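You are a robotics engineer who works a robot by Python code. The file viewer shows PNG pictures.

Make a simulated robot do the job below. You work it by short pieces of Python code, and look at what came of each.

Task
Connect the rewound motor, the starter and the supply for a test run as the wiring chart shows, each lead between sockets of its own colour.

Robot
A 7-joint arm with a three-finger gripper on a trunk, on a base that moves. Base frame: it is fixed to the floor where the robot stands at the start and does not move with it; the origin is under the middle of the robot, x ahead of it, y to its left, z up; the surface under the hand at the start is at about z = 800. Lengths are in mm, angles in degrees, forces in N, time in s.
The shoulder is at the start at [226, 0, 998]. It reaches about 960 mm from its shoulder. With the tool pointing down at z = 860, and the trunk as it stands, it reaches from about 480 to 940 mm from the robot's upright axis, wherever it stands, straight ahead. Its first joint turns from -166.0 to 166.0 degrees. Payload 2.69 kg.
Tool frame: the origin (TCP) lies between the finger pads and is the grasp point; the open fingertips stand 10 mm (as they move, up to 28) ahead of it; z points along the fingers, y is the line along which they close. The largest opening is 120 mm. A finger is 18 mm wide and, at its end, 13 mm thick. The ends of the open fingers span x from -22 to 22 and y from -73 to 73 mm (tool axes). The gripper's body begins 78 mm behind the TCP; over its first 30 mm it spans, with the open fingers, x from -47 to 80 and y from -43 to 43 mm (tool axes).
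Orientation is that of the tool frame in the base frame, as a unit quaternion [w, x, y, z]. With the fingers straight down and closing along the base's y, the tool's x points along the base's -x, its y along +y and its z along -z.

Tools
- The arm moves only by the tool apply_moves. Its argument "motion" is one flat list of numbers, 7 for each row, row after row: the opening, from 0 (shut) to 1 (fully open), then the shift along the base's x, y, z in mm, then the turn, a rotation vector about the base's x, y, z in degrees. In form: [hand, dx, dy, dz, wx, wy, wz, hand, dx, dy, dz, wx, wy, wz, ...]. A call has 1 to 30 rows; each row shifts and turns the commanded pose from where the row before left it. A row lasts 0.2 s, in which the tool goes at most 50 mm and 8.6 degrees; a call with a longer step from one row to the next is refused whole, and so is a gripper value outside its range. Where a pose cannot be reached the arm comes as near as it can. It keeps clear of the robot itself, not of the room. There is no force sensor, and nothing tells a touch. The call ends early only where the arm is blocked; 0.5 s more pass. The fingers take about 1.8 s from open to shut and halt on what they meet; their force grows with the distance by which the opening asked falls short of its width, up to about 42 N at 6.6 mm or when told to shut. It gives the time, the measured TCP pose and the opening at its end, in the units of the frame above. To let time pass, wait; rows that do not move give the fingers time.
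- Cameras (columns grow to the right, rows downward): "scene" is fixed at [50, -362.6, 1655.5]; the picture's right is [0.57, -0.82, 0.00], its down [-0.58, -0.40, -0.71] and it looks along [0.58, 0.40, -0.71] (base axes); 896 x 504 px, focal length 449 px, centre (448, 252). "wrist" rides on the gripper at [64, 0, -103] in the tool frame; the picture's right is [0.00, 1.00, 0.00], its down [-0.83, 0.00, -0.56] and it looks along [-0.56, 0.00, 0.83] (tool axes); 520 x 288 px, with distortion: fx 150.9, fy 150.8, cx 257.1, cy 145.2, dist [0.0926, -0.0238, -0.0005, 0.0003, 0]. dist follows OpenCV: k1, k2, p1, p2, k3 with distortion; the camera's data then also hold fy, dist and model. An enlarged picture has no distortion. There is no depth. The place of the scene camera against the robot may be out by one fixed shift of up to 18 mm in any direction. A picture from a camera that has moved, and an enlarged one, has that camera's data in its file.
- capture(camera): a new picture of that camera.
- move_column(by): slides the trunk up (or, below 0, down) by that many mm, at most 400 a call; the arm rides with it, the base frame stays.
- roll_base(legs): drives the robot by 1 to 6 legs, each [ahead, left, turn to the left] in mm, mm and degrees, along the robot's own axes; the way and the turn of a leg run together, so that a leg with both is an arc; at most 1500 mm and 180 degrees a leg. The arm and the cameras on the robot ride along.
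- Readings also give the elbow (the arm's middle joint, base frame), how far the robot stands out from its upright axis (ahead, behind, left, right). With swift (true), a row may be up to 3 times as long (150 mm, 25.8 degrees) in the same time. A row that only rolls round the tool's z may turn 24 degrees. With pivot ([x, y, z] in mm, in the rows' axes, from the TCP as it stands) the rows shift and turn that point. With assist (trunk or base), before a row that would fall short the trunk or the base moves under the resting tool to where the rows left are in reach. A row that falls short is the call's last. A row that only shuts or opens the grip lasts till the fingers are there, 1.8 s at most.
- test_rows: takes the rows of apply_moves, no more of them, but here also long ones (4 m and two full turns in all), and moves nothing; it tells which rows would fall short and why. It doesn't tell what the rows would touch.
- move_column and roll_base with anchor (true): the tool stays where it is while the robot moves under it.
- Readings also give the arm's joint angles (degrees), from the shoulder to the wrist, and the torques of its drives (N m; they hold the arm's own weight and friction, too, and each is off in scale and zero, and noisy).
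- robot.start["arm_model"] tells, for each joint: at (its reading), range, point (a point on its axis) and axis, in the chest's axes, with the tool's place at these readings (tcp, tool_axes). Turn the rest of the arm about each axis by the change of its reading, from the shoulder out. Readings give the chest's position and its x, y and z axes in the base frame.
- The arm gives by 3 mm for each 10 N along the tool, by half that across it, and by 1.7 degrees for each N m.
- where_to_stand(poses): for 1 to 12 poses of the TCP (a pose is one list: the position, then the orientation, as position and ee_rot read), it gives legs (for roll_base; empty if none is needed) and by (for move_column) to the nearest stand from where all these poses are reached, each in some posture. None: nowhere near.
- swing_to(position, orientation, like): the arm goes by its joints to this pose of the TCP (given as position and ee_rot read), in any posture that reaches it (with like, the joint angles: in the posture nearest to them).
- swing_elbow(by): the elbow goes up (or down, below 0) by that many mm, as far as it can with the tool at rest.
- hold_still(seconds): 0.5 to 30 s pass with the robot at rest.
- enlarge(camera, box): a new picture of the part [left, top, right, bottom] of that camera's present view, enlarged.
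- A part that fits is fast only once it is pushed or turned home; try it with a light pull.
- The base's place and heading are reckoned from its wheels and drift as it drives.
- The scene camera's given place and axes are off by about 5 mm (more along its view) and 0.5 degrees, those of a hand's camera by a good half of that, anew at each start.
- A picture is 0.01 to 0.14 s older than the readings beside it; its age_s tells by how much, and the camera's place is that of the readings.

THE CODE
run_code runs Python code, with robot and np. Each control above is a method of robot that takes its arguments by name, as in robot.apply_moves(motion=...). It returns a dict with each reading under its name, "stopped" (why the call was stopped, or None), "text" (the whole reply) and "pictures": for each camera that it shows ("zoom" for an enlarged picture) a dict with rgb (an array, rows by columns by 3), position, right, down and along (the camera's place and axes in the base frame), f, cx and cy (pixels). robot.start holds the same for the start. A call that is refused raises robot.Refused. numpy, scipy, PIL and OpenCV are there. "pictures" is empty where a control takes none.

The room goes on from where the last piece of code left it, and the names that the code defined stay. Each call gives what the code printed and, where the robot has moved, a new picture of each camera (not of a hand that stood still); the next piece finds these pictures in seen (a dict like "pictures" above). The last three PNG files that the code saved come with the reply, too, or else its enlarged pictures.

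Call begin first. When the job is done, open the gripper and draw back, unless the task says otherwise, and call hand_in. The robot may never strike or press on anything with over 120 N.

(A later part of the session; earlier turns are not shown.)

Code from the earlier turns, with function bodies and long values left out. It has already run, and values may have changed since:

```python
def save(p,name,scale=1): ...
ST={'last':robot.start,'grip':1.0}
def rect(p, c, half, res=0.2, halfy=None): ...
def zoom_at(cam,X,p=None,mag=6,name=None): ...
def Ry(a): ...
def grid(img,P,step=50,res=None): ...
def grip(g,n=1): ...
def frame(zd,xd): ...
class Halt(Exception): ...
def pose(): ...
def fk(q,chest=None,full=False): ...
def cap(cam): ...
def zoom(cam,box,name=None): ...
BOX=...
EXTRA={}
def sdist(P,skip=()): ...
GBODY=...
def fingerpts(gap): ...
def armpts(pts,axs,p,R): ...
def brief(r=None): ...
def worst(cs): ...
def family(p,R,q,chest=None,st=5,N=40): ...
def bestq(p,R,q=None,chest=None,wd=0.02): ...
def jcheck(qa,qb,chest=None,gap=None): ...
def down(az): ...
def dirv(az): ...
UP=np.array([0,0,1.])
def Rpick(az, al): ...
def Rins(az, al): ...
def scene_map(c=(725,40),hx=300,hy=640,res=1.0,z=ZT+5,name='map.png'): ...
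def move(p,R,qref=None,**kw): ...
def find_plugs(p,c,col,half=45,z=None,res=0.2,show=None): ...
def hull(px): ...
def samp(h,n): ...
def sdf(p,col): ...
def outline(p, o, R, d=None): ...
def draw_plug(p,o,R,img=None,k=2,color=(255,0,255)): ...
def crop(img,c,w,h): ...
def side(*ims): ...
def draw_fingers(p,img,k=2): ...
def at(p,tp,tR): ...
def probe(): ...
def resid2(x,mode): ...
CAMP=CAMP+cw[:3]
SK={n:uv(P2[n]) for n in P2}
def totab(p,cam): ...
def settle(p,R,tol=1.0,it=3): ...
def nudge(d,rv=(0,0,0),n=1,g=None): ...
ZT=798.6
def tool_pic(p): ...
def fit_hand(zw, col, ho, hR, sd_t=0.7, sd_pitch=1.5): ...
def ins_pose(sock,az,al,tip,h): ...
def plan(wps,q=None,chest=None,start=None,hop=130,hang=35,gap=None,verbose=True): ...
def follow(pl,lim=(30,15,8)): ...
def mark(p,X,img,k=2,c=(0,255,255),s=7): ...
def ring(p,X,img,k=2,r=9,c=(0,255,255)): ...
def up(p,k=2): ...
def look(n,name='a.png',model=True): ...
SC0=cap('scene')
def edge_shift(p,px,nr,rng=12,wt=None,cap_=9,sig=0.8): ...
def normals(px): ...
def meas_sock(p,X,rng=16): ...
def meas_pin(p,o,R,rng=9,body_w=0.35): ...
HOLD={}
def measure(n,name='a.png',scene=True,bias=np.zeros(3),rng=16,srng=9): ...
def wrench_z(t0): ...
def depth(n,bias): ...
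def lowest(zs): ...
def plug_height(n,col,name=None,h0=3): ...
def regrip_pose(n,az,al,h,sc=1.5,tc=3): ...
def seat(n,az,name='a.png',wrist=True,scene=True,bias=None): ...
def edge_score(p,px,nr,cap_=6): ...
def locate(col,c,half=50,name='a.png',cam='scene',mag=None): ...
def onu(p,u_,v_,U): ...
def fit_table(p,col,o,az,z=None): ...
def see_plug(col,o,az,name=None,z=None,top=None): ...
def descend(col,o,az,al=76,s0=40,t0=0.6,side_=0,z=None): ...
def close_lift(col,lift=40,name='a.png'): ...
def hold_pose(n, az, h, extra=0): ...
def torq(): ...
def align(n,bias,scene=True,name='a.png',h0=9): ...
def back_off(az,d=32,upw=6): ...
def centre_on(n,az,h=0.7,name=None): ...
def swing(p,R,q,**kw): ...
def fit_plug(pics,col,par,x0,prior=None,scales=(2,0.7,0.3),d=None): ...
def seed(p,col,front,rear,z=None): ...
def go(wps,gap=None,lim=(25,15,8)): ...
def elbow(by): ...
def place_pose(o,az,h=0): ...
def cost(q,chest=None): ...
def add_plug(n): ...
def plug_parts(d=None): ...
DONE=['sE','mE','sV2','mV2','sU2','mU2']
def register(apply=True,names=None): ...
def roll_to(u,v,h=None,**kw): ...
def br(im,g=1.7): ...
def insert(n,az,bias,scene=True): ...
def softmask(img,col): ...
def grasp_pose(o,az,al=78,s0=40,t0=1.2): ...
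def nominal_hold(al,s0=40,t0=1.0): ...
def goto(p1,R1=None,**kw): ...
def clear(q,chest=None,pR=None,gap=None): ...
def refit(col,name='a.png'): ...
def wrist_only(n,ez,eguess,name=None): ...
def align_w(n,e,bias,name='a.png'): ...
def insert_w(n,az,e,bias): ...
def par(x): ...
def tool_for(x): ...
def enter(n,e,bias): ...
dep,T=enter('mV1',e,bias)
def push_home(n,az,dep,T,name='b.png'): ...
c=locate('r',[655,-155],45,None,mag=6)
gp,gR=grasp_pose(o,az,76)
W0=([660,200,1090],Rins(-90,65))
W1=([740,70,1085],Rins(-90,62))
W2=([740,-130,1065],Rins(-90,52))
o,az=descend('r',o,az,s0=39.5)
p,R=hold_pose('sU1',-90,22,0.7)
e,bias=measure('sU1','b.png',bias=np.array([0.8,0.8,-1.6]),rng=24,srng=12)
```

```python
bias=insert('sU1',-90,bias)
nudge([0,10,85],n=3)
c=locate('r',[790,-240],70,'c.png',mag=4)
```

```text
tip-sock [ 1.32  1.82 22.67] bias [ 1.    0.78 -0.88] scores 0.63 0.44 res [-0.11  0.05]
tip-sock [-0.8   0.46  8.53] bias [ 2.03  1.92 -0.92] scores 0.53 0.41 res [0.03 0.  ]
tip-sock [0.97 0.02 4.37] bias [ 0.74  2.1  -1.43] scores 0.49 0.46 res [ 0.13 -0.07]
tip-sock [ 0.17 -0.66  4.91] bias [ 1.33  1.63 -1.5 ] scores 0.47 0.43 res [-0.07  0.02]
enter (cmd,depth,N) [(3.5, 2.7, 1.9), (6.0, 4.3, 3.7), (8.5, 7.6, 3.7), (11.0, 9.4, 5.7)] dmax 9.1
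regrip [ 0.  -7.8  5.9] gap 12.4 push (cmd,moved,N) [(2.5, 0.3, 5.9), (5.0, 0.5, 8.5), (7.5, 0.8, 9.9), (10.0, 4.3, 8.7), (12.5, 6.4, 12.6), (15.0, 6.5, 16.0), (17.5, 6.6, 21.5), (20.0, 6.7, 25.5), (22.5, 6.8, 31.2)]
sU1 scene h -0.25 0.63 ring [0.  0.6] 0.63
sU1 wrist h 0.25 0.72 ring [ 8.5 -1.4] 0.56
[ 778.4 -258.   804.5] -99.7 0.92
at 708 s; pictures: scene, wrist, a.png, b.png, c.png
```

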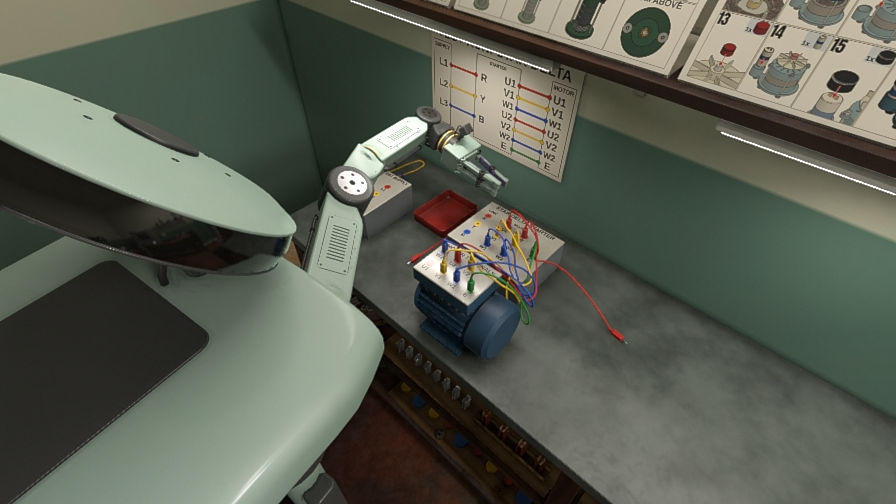

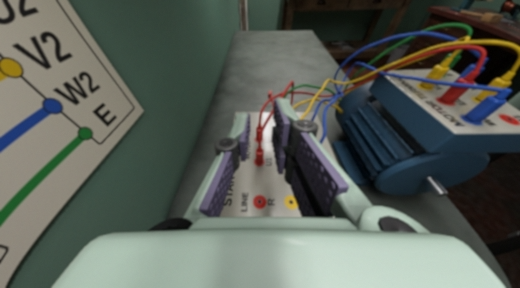

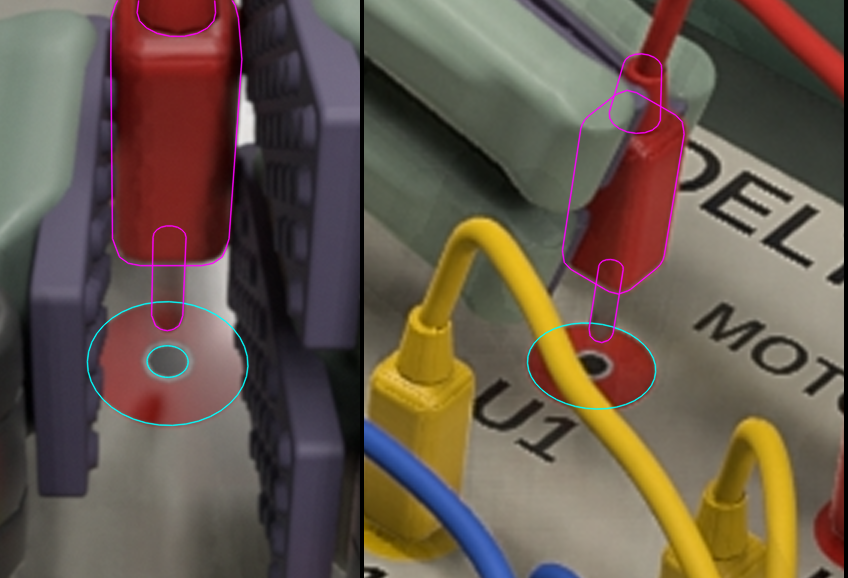

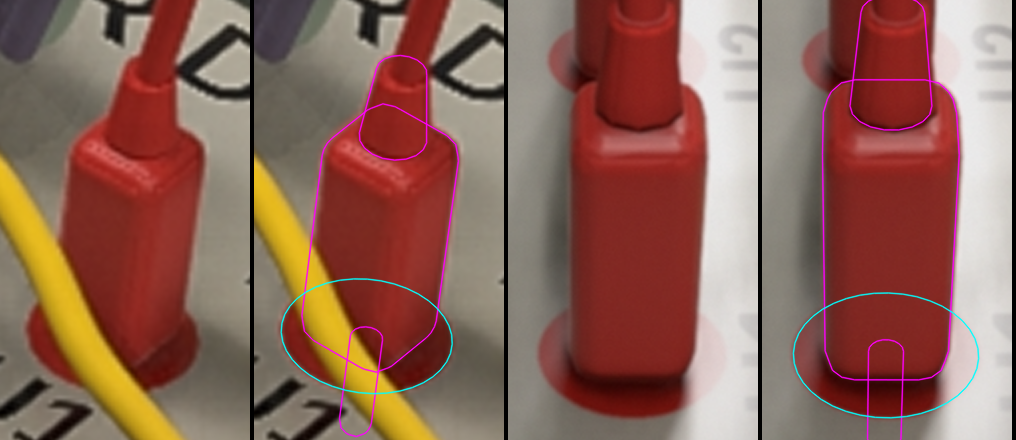

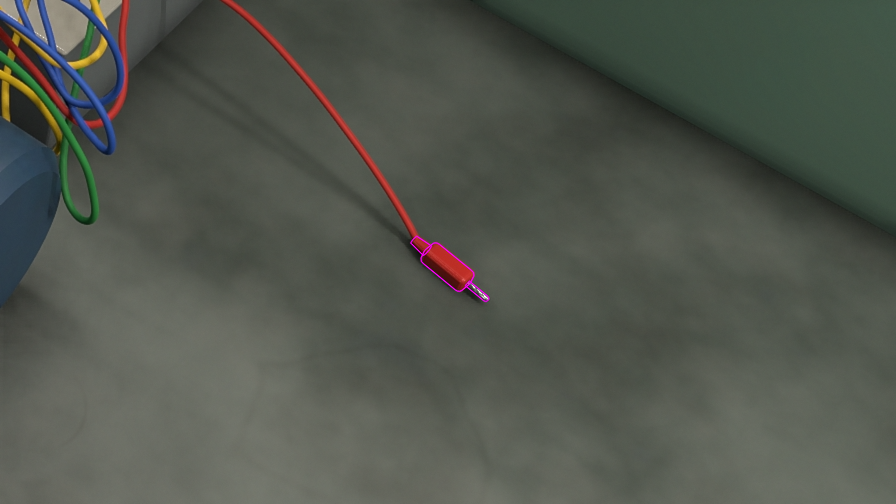

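```python
o,az,_=c[0];az%=360;gp,gR=grasp_pose(o,az,76);grip(26/120)
go([([770,70,1075],Rins(-90,62)),W2,([760,-250,985],Rpick(120,85)),([775,-250,950],Rpick(195,85)),(gp-gR[:,2]*45,gR)],lim=(18,15,8))
o,az,ql=see_plug('r',o,az,'a.png')
if ql<0.8: raise Halt('fit')
o,az=descend('r',o,az,s0=39.5);close_lift('r',lift=25,name=None)
p,R=hold_pose('mU1',-84,22,0.7)
go([([780,-190,930],Rpick(235,80)),([770,-160,980],Rpick(165,84)),([735,-140,1030],Rins(-90,28)),([720,-60,1080],Rins(-90,55)),([660,80,1130],Rins(-90,70)),(p+[15,-5,80],R),(p,R)],lim=(18,15,5))
refit('r',None)
e,bias=measure('mU1','b.png',bias=np.array([1.2,0.8,-1.8]),rng=24,srng=12)
```

```text
clear [(26.6, 'shelf'), (99.4, 'shelf'), (41.8, 'psV1')] hops 10
t 722.8 p [ 784.5 -223.1  878.6] z [-0.04 -0.24 -0.97] x [ 0.16  0.96 -0.24] gap 26.2 J [-9, 112, 108, 76, 53, 70, -130] elb 1161
plug [ 777.8 -260.4  804.5] 260.1 roll 1 q 0.9
plug [ 777.4 -259.   804.5] 260.1 roll 0 q 0.94
plug [ 777.4 -259.2  804.5] 259.6 roll -2 q 0.94
left [ 2.  -0.8 -1.1]
hold [-15.5   0.   32. ] q 0.88 pin [-0.05 -0.14] 0.63 alpha 76.0 yaw -0.0
gap 11.9 11.9
clear [(28.8, 'shelf'), (80.4, 'shelf'), (20.2, 'pmW2')] hops 12
posture differs [-64. 107.  78.  95.  15.  72.  68.] [-61.  97.  69.  95.  28.  76.  58.]
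posture differs [-72. 105.  77.  93.   7.  79.  74.] [-69.  95.  68.  93.  19.  81.  64.]
posture differs [-96. 108.  81. 110.  -4.  77.  84.] [-92.  95.  72. 110.   8.  78.  70.]
t 742.2 p [ 542.5  133.3 1032.6] z [ 0.1  -0.96 -0.25] x [ 0.03 -0.25  0.97] gap 12.4 J [-97, 94, 84, 115, 10, 76, 82] elb 1066
hold [-15.7   0.3  31.9] q 0.84 pin [0.25 0.  ] 0.4 alpha 76.0 yaw -0.0
tip-sock [ 0.8  -0.13 17.88] bias [ 0.7  -1.55 -4.26] scores 0.72 0.66 res [-0.44  0.18]
at 742 s; pictures: scene, wrist, a.png, b.png
```

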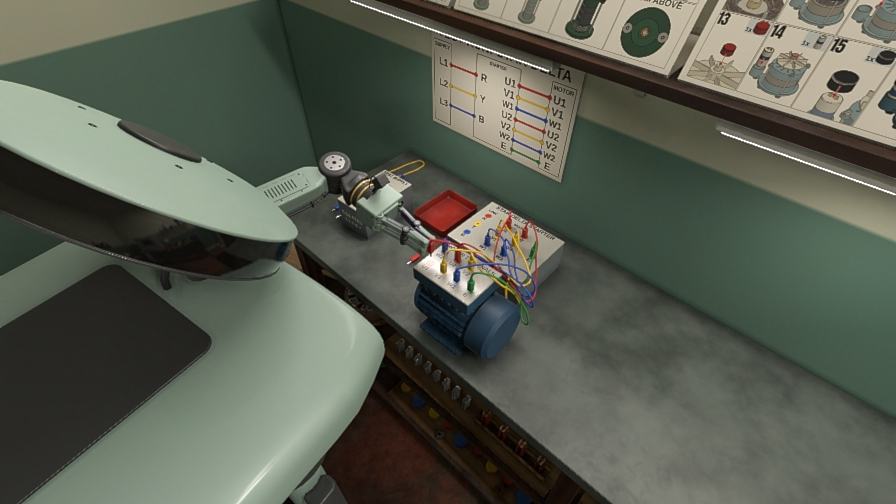

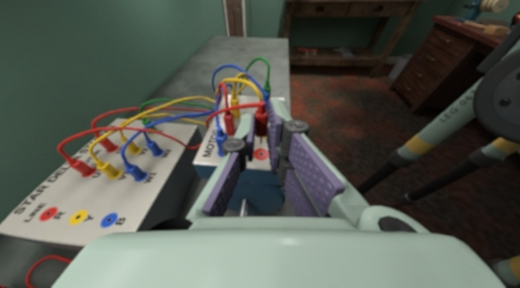

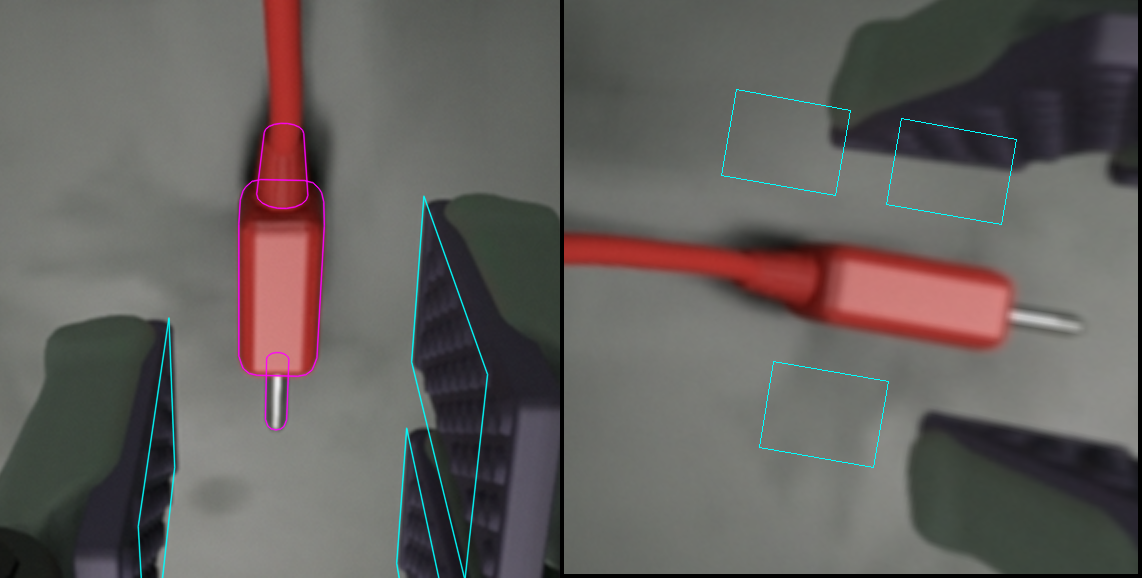

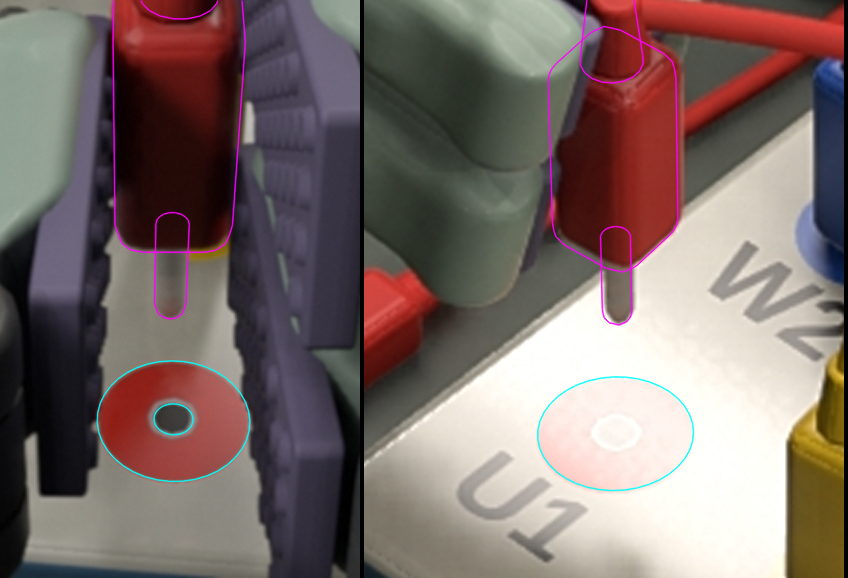

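```python
tip_=HOLD['o']+HOLD['R'][:,0]*14;rd=(CAMP-tip_)/np.linalg.norm(CAMP-tip_);HOLD['o']=HOLD['o']-rd*2.8;print(HOLD['o'])
bias=insert('mU1',-84,np.array([0.9,0.3,-2.2]))
nudge([-5,25,50],n=3)
zoom('scene',[410,195,600,340],'c.png')
```

```text
[-17.21   0.42  34.27]
tip-sock [ 0.8  -0.27 17.99] bias [ 0.58  0.17 -2.06] scores 0.73 0.66 res [-0.31  0.18]
tip-sock [ 0.69 -0.21 10.63] bias [ 1.09  0.11 -1.73] scores 0.65 0.72 res [-0.34  0.21]
tip-sock [-0.8   0.25  4.62] bias [ 1.81  1.57 -1.77] scores 0.54 0.74 res [-0.24  0.17]
enter (cmd,depth,N) [(3.5, 4.2, 2.2), (6.0, 6.5, 3.0), (8.5, 7.7, 3.2), (11.0, 8.1, 5.9), (13.5, 11.1, 9.9)] dmax 9.4
regrip [ 1.  -9.7  5.7] gap 12.3 push (cmd,moved,N) [(2.5, 0.0, 5.0), (5.0, 3.6, 8.1), (7.5, 5.1, 11.2), (10.0, 5.2, 16.1), (12.5, 5.2, 22.1), (15.0, 5.4, 30.0)]
mU1 scene h 0.0 0.71 ring [0.  0.9] 0.67
mU1 wrist h 0.75 0.65 ring [16.  -9.2] 0.68
at 757 s; pictures: scene, wrist, a.png, b.png, c.png
```

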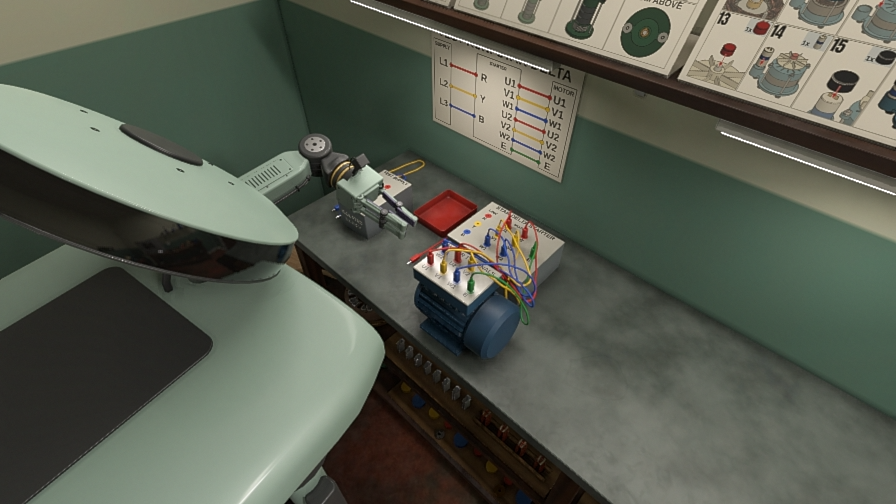

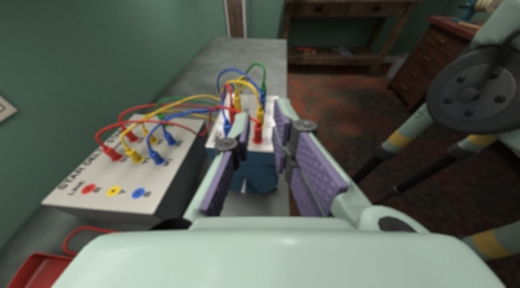

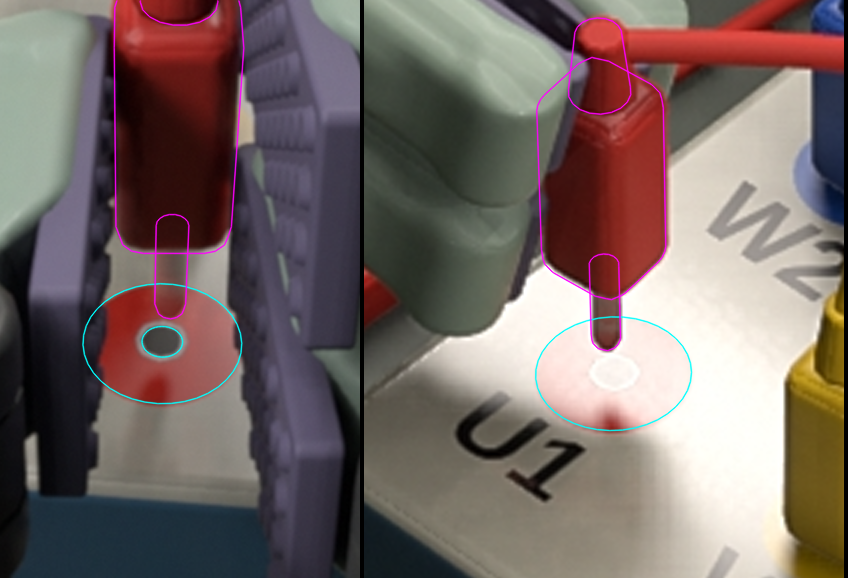

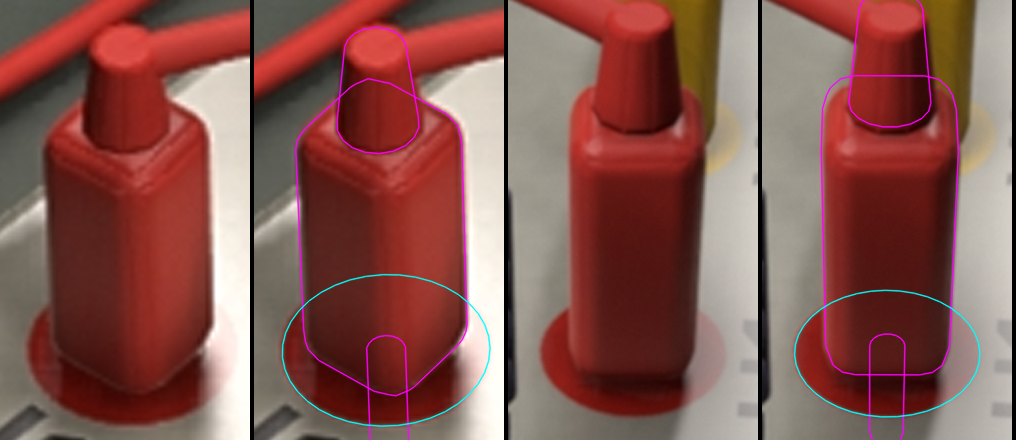

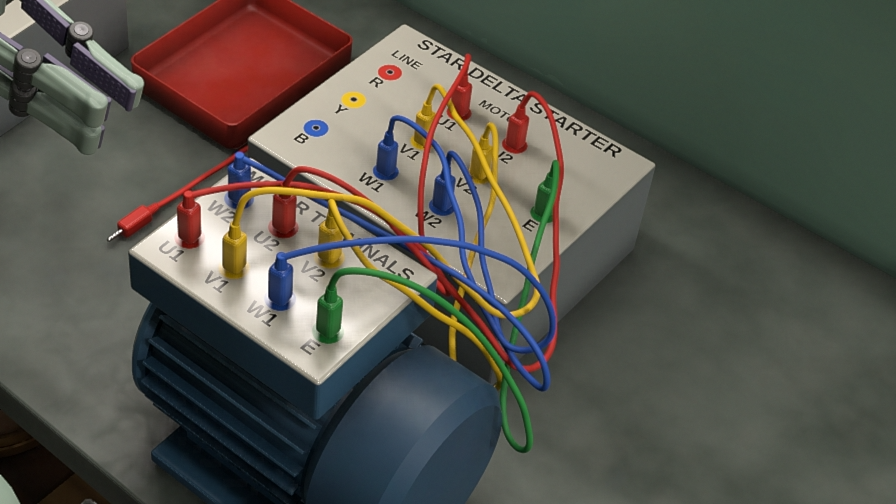

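```python
EXTRA['arch']=([535,-30,973],[602,115,1028]);EXTRA['arch2']=([720,-20,888],[840,115,960])
def clear(q,chest=None,pR=None,gap=None):
    p,R,pts,axs=fk(q,chest,True);P,r=armpts(pts,axs,p,R);d,w=sdist(P,skip=tuple(EXTRA));d2,w2=sdist(P,skip=tuple(BOX));m=d2+16<d;d[m]=d2[m]+16;w[m]=w2[m]
    i=np.argmin(d-r);out=[(round(float((d-r)[i]),1),w[i],int(i))]
    if pR is not None: p,R=pR
    d,w=sdist(GBODY@R.T+p,skip=('arch','arch2'));i=np.argmin(d);out.append((round(float(d[i]),1),w[i]))
    d,w=sdist(fingerpts(ST['grip']*120 if gap is None else gap)@R.T+p,skip=('arch','arch2'));i=np.argmin(d);out.append((round(float(d[i]),1),w[i]))
    return out
grip(70/120)
go([([600,270,1030],Rins(-80,45)),([650,290,1010],frame([0.5,0,-1],[1,0,0]))])
register(apply=False)
roll_to(60,215)
register(apply=False)
w=cap('wrist');z1=zoom('wrist',[120,0,380,200]);im,P_=rect(z1,[790,570,ZT+3],200,0.5,130);save(grid(br(im,1.3),P_),'a.png')
```

```text
clear [(157.2, 'shelf'), (138.7, 'pmW2'), (60.7, 'pmW2')] hops 4
t 763.0 p [ 650.2  289.6 1010.4] z [ 0.45 -0.   -0.89] x [ 0.89 -0.    0.45] gap 69.8 J [-88, 101, 68, 113, 80, 81, -20] elb 1113
register 5 [[0.9, 1.1], [0.9, 1.0], [0.2, 1.6], [0.0, 1.6], [-0.1, 1.5]]
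base [ 52.2 219.3   7.9] None
t 765.5 p [ 705.5  508.9 1008.9] z [ 0.45 -0.   -0.89] x [ 0.89 -0.    0.45] gap 69.8 J [-88, 101, 68, 113, 80, 81, -21] elb 1113
register 1 [[0.7, 2.0]]
at 766 s; pictures: scene, wrist, a.png
```

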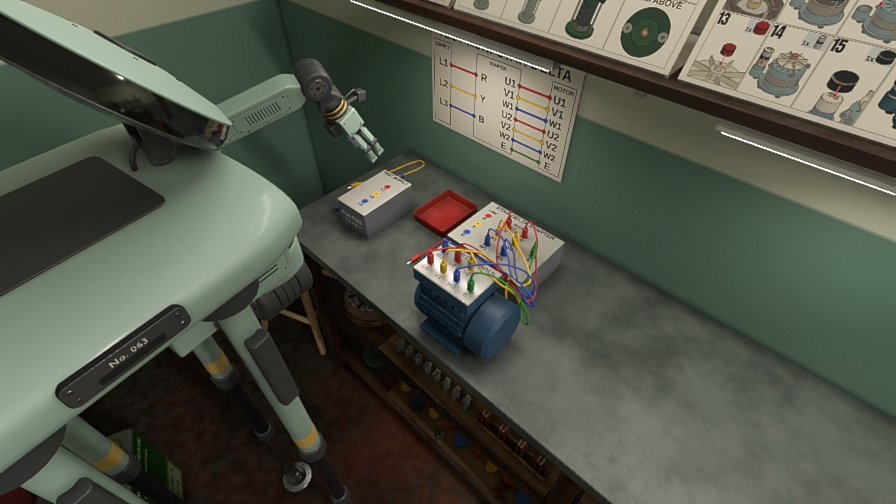

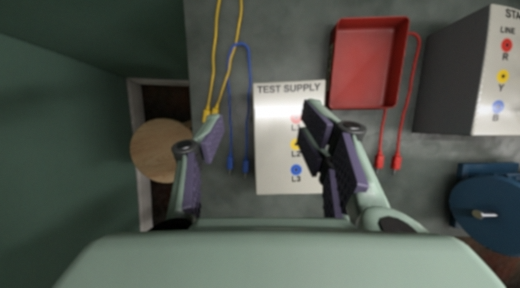

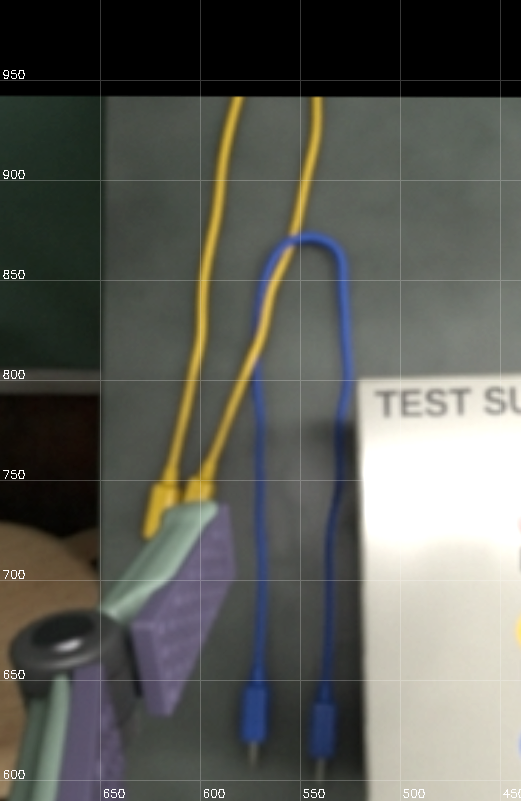

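```python
import inspect
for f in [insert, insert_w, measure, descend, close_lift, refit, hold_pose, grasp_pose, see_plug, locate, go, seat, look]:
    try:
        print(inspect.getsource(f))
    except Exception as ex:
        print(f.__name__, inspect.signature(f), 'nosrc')
brief()
print(SK)
print(DONE)
look(1)
```

```text
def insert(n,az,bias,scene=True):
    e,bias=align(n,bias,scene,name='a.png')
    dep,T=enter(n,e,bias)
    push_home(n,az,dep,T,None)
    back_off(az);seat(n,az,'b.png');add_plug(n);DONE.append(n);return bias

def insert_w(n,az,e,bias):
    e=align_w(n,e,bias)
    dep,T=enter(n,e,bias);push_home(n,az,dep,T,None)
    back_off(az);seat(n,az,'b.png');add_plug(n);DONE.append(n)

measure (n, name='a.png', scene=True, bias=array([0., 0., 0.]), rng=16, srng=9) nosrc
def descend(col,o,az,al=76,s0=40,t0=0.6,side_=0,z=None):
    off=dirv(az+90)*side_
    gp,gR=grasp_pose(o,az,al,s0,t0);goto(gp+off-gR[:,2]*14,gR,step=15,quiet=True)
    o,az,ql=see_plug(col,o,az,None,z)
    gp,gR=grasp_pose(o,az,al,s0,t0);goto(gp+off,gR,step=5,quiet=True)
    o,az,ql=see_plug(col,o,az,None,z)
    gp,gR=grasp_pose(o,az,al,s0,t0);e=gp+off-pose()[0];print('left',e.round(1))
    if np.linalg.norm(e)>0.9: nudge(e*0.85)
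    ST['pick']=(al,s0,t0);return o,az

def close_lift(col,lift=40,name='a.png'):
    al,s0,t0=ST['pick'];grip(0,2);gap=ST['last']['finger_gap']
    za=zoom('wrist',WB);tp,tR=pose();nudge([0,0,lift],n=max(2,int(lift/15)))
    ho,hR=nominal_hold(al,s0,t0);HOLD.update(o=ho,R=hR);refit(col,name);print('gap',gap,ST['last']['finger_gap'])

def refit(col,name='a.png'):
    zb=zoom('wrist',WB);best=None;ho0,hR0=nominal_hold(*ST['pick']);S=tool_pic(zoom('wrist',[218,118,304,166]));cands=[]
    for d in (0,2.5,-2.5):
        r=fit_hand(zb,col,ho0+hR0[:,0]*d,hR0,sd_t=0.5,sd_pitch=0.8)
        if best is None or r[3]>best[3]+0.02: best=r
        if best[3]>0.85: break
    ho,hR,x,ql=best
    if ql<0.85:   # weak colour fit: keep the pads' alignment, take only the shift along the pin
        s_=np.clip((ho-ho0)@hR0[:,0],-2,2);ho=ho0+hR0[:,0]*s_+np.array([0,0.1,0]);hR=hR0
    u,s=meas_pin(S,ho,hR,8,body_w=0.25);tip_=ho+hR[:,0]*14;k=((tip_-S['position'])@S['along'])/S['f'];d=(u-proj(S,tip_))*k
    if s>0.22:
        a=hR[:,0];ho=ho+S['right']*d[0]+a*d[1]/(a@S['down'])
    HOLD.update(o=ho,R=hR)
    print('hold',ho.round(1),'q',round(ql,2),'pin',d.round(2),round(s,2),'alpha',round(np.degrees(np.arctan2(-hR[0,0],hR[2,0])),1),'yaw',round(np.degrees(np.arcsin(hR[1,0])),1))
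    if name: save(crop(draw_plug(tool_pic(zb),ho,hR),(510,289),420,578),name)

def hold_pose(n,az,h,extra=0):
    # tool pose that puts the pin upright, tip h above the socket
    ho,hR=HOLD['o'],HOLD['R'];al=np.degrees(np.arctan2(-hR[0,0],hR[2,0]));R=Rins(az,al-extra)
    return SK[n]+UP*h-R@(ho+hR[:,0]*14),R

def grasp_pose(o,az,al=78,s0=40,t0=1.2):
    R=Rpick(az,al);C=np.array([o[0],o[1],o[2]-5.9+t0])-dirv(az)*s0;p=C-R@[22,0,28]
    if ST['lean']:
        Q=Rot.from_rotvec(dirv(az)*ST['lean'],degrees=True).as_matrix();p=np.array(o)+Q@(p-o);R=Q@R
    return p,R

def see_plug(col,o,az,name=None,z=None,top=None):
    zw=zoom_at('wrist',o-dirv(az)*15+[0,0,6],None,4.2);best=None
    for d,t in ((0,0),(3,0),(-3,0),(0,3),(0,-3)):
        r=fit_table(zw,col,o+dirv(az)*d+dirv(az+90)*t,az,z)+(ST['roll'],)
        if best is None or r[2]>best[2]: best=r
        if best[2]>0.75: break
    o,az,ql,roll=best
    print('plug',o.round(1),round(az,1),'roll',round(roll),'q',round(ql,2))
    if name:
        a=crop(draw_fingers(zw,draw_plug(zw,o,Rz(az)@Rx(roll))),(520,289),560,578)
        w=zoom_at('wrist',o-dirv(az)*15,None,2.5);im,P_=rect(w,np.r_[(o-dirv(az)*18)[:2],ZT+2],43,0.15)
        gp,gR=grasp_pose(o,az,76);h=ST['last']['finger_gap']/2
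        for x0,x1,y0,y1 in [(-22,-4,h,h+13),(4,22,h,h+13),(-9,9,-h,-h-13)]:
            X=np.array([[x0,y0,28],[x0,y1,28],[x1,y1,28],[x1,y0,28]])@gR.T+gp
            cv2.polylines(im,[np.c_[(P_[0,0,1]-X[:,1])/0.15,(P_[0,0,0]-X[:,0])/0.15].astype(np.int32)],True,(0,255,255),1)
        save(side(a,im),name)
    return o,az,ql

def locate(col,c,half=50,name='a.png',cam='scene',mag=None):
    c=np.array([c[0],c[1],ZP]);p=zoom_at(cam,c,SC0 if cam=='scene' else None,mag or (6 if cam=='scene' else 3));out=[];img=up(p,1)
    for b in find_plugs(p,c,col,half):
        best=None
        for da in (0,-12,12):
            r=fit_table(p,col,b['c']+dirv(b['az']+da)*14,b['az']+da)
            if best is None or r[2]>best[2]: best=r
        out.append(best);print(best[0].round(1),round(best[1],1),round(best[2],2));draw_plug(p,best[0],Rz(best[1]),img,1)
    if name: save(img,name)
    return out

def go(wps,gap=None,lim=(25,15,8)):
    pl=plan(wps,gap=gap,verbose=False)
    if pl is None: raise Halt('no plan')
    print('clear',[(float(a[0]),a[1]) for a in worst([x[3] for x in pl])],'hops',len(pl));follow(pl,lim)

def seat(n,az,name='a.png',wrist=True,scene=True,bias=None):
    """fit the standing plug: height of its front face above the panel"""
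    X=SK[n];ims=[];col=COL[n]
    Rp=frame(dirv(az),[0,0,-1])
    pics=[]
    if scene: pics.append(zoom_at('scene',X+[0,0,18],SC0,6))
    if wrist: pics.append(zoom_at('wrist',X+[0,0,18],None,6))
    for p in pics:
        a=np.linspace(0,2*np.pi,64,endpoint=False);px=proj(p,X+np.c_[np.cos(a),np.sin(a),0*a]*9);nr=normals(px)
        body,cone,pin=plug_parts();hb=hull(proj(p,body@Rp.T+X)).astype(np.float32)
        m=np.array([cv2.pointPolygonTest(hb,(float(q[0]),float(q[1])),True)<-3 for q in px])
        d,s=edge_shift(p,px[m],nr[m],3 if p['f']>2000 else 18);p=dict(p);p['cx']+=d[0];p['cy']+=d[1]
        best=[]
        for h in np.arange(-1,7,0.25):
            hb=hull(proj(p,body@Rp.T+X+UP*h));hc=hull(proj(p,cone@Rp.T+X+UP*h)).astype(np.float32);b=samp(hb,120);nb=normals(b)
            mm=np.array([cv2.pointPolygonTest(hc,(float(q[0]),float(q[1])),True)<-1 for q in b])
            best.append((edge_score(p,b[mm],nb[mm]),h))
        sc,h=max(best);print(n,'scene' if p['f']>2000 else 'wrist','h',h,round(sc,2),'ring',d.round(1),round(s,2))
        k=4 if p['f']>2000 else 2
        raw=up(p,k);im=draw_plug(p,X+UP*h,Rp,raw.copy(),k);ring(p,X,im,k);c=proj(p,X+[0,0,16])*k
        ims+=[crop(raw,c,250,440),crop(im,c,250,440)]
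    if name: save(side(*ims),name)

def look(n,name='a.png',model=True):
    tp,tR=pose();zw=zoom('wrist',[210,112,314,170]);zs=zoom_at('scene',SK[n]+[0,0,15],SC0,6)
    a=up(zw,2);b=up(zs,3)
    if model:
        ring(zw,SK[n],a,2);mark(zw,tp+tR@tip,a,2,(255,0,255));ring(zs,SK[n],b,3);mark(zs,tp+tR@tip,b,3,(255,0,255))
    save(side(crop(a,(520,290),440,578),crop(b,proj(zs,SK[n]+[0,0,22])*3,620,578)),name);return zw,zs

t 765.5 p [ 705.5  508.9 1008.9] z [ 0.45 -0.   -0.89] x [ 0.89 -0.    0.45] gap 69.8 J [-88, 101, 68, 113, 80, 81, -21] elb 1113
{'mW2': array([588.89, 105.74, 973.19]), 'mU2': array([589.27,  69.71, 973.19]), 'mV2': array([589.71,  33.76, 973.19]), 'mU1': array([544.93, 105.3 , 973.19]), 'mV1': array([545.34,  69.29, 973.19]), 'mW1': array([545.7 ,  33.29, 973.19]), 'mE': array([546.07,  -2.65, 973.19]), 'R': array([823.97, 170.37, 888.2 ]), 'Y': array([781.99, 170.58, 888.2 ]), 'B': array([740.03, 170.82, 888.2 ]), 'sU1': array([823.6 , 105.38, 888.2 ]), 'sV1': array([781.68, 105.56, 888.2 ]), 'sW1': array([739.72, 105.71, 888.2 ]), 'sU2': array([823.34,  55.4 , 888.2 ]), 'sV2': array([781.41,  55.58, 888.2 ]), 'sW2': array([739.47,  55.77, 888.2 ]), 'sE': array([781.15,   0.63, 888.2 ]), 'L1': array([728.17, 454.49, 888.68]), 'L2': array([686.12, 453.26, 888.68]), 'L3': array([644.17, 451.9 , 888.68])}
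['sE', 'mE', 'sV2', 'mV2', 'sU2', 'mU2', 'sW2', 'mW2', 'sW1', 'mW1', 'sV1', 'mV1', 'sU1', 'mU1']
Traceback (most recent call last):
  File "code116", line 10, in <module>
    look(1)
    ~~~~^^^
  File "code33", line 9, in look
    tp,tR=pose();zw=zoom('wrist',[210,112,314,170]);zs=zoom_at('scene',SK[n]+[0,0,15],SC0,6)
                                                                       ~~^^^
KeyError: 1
at 766 s; pictures: 1666_zoom.png
```

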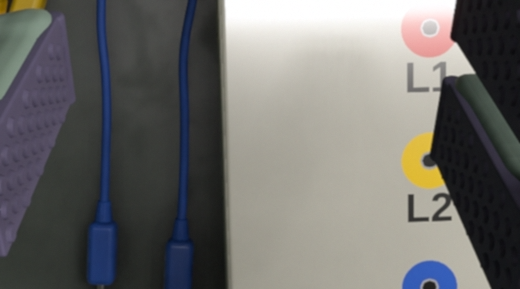

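```python
import inspect
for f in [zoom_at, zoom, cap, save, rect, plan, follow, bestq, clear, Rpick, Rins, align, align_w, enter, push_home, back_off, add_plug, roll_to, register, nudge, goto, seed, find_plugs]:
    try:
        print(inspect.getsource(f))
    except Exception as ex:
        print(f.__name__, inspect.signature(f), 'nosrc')
s=cap('scene');save(up(s,1),'a.png')
w=cap('wrist');save(up(w,2),'b.png')
z=zoom_at('scene',np.array([780,480,820.]),SC0,2.6);save(up(z,1),'c.png')
```

```text
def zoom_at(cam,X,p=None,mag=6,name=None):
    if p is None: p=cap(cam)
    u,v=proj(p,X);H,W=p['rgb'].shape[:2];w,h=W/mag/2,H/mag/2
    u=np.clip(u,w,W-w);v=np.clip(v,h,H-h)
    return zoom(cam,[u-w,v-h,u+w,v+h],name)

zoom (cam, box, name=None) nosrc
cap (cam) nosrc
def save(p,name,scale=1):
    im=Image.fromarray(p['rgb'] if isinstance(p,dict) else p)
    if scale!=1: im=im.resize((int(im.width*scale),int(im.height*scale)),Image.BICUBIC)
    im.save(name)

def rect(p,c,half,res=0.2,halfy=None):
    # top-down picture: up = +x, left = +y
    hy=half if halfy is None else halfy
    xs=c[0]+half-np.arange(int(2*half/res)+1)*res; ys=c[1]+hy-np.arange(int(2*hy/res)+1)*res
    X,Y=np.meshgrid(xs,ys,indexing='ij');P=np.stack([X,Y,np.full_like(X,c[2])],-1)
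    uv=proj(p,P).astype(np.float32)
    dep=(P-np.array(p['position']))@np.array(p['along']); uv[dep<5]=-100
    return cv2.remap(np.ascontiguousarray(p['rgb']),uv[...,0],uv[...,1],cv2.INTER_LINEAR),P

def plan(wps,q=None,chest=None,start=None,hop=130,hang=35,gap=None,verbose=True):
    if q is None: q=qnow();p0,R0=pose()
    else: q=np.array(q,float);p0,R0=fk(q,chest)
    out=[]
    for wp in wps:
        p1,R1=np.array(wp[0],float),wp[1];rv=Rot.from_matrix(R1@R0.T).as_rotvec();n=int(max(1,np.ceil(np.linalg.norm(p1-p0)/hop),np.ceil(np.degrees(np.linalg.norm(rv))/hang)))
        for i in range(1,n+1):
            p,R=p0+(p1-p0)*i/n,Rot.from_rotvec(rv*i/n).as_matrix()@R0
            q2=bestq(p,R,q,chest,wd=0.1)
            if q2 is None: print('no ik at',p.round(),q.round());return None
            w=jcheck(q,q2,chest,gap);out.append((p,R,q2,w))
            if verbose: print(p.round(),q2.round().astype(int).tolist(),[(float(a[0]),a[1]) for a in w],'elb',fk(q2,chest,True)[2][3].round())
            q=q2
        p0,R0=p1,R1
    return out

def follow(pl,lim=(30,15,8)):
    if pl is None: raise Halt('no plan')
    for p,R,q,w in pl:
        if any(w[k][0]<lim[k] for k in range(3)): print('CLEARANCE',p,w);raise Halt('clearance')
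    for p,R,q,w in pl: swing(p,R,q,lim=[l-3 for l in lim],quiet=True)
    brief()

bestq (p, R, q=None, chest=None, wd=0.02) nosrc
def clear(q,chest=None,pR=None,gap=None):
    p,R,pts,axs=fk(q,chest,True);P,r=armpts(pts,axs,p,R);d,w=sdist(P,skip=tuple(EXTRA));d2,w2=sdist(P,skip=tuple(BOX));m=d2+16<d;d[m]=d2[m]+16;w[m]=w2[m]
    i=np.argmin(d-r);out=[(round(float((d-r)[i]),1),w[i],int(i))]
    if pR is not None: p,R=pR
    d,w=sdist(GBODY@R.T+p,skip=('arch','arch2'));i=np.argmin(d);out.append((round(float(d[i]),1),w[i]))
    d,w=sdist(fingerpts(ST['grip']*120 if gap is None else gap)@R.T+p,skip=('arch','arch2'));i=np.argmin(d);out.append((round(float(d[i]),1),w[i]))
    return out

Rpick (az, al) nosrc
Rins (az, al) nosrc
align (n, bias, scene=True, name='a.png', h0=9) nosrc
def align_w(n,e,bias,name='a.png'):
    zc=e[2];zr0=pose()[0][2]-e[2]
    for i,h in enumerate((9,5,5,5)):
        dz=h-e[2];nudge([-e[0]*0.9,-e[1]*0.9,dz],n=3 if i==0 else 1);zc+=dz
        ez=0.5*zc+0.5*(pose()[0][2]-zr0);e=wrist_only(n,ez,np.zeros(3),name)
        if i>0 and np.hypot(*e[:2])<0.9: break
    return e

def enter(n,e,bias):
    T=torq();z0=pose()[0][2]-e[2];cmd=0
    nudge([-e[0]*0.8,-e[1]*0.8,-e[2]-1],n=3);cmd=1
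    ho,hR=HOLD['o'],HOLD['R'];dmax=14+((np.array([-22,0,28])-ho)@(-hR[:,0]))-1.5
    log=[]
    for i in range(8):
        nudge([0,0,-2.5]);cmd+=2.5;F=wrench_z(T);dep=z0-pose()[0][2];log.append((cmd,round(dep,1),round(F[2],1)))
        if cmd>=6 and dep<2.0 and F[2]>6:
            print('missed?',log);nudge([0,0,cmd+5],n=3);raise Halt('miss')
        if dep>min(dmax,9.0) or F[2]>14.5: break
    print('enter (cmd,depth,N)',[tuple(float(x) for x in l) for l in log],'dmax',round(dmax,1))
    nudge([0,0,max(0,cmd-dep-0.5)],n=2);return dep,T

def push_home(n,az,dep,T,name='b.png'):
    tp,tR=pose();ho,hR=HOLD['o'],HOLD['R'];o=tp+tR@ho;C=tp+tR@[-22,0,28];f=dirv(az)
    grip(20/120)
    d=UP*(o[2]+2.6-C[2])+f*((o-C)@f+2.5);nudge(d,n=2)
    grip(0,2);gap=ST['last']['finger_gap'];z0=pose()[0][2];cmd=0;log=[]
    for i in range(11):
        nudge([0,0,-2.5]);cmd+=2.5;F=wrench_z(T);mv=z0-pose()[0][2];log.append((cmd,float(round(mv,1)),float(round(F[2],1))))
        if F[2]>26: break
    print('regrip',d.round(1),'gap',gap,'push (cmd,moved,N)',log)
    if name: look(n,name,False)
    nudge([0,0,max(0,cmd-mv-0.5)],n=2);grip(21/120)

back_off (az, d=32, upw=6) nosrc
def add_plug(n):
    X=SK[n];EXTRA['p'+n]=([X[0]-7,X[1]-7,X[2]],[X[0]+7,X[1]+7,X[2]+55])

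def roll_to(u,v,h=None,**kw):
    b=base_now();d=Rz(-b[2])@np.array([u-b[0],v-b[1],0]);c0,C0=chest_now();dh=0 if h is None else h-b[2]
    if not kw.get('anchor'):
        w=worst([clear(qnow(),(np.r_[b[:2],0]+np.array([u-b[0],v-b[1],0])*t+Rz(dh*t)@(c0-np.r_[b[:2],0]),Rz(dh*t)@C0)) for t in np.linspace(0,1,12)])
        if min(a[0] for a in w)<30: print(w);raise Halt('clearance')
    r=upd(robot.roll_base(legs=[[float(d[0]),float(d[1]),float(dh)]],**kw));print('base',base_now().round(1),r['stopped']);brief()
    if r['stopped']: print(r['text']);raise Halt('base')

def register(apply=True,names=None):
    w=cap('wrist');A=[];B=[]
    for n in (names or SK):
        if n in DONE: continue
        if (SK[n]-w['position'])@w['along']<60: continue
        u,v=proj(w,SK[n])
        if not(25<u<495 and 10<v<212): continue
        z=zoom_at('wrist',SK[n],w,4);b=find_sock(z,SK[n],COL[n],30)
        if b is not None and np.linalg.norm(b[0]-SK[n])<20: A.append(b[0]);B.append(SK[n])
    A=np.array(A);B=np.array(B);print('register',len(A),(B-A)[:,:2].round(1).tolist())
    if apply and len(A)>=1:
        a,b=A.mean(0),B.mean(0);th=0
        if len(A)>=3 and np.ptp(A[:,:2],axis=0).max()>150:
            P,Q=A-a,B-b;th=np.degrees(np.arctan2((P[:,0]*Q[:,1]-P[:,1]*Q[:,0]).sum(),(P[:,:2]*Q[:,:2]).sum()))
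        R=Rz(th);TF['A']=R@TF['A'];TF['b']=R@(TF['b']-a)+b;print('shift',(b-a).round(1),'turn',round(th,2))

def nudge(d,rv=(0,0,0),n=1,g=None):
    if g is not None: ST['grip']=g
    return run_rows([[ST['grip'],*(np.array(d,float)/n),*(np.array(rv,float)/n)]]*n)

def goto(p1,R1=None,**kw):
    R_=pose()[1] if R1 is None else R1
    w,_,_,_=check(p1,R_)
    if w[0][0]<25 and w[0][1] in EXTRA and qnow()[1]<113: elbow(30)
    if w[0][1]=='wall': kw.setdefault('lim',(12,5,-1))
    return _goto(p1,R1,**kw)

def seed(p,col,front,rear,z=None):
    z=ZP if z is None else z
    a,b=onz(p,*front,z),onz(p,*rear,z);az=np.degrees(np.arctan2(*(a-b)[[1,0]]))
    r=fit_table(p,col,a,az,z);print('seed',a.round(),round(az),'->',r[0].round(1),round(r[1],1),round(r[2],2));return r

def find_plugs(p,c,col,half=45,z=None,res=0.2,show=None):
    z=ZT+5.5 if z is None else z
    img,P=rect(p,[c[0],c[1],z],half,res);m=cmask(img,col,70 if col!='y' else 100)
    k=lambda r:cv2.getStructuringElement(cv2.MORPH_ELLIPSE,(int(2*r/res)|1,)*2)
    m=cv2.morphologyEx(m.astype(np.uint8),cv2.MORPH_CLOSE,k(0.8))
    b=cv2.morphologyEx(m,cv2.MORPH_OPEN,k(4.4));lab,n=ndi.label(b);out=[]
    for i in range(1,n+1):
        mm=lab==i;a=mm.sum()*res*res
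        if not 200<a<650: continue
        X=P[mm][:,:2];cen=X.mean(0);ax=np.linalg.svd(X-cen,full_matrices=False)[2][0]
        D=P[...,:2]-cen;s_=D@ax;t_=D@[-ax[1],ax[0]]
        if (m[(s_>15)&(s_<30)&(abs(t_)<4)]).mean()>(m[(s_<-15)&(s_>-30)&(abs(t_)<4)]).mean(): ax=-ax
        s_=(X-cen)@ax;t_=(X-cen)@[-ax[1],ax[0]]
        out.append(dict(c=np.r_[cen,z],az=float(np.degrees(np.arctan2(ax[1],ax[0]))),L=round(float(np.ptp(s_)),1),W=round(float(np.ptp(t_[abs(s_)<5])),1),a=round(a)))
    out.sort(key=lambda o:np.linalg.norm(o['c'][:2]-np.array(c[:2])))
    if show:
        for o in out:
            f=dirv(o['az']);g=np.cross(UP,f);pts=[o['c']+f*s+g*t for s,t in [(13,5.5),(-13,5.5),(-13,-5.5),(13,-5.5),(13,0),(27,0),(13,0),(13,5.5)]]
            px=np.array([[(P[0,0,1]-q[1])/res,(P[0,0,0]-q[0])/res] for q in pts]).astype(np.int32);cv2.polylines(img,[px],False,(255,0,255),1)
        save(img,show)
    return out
at 766 s; pictures: a.png, b.png, c.png
```

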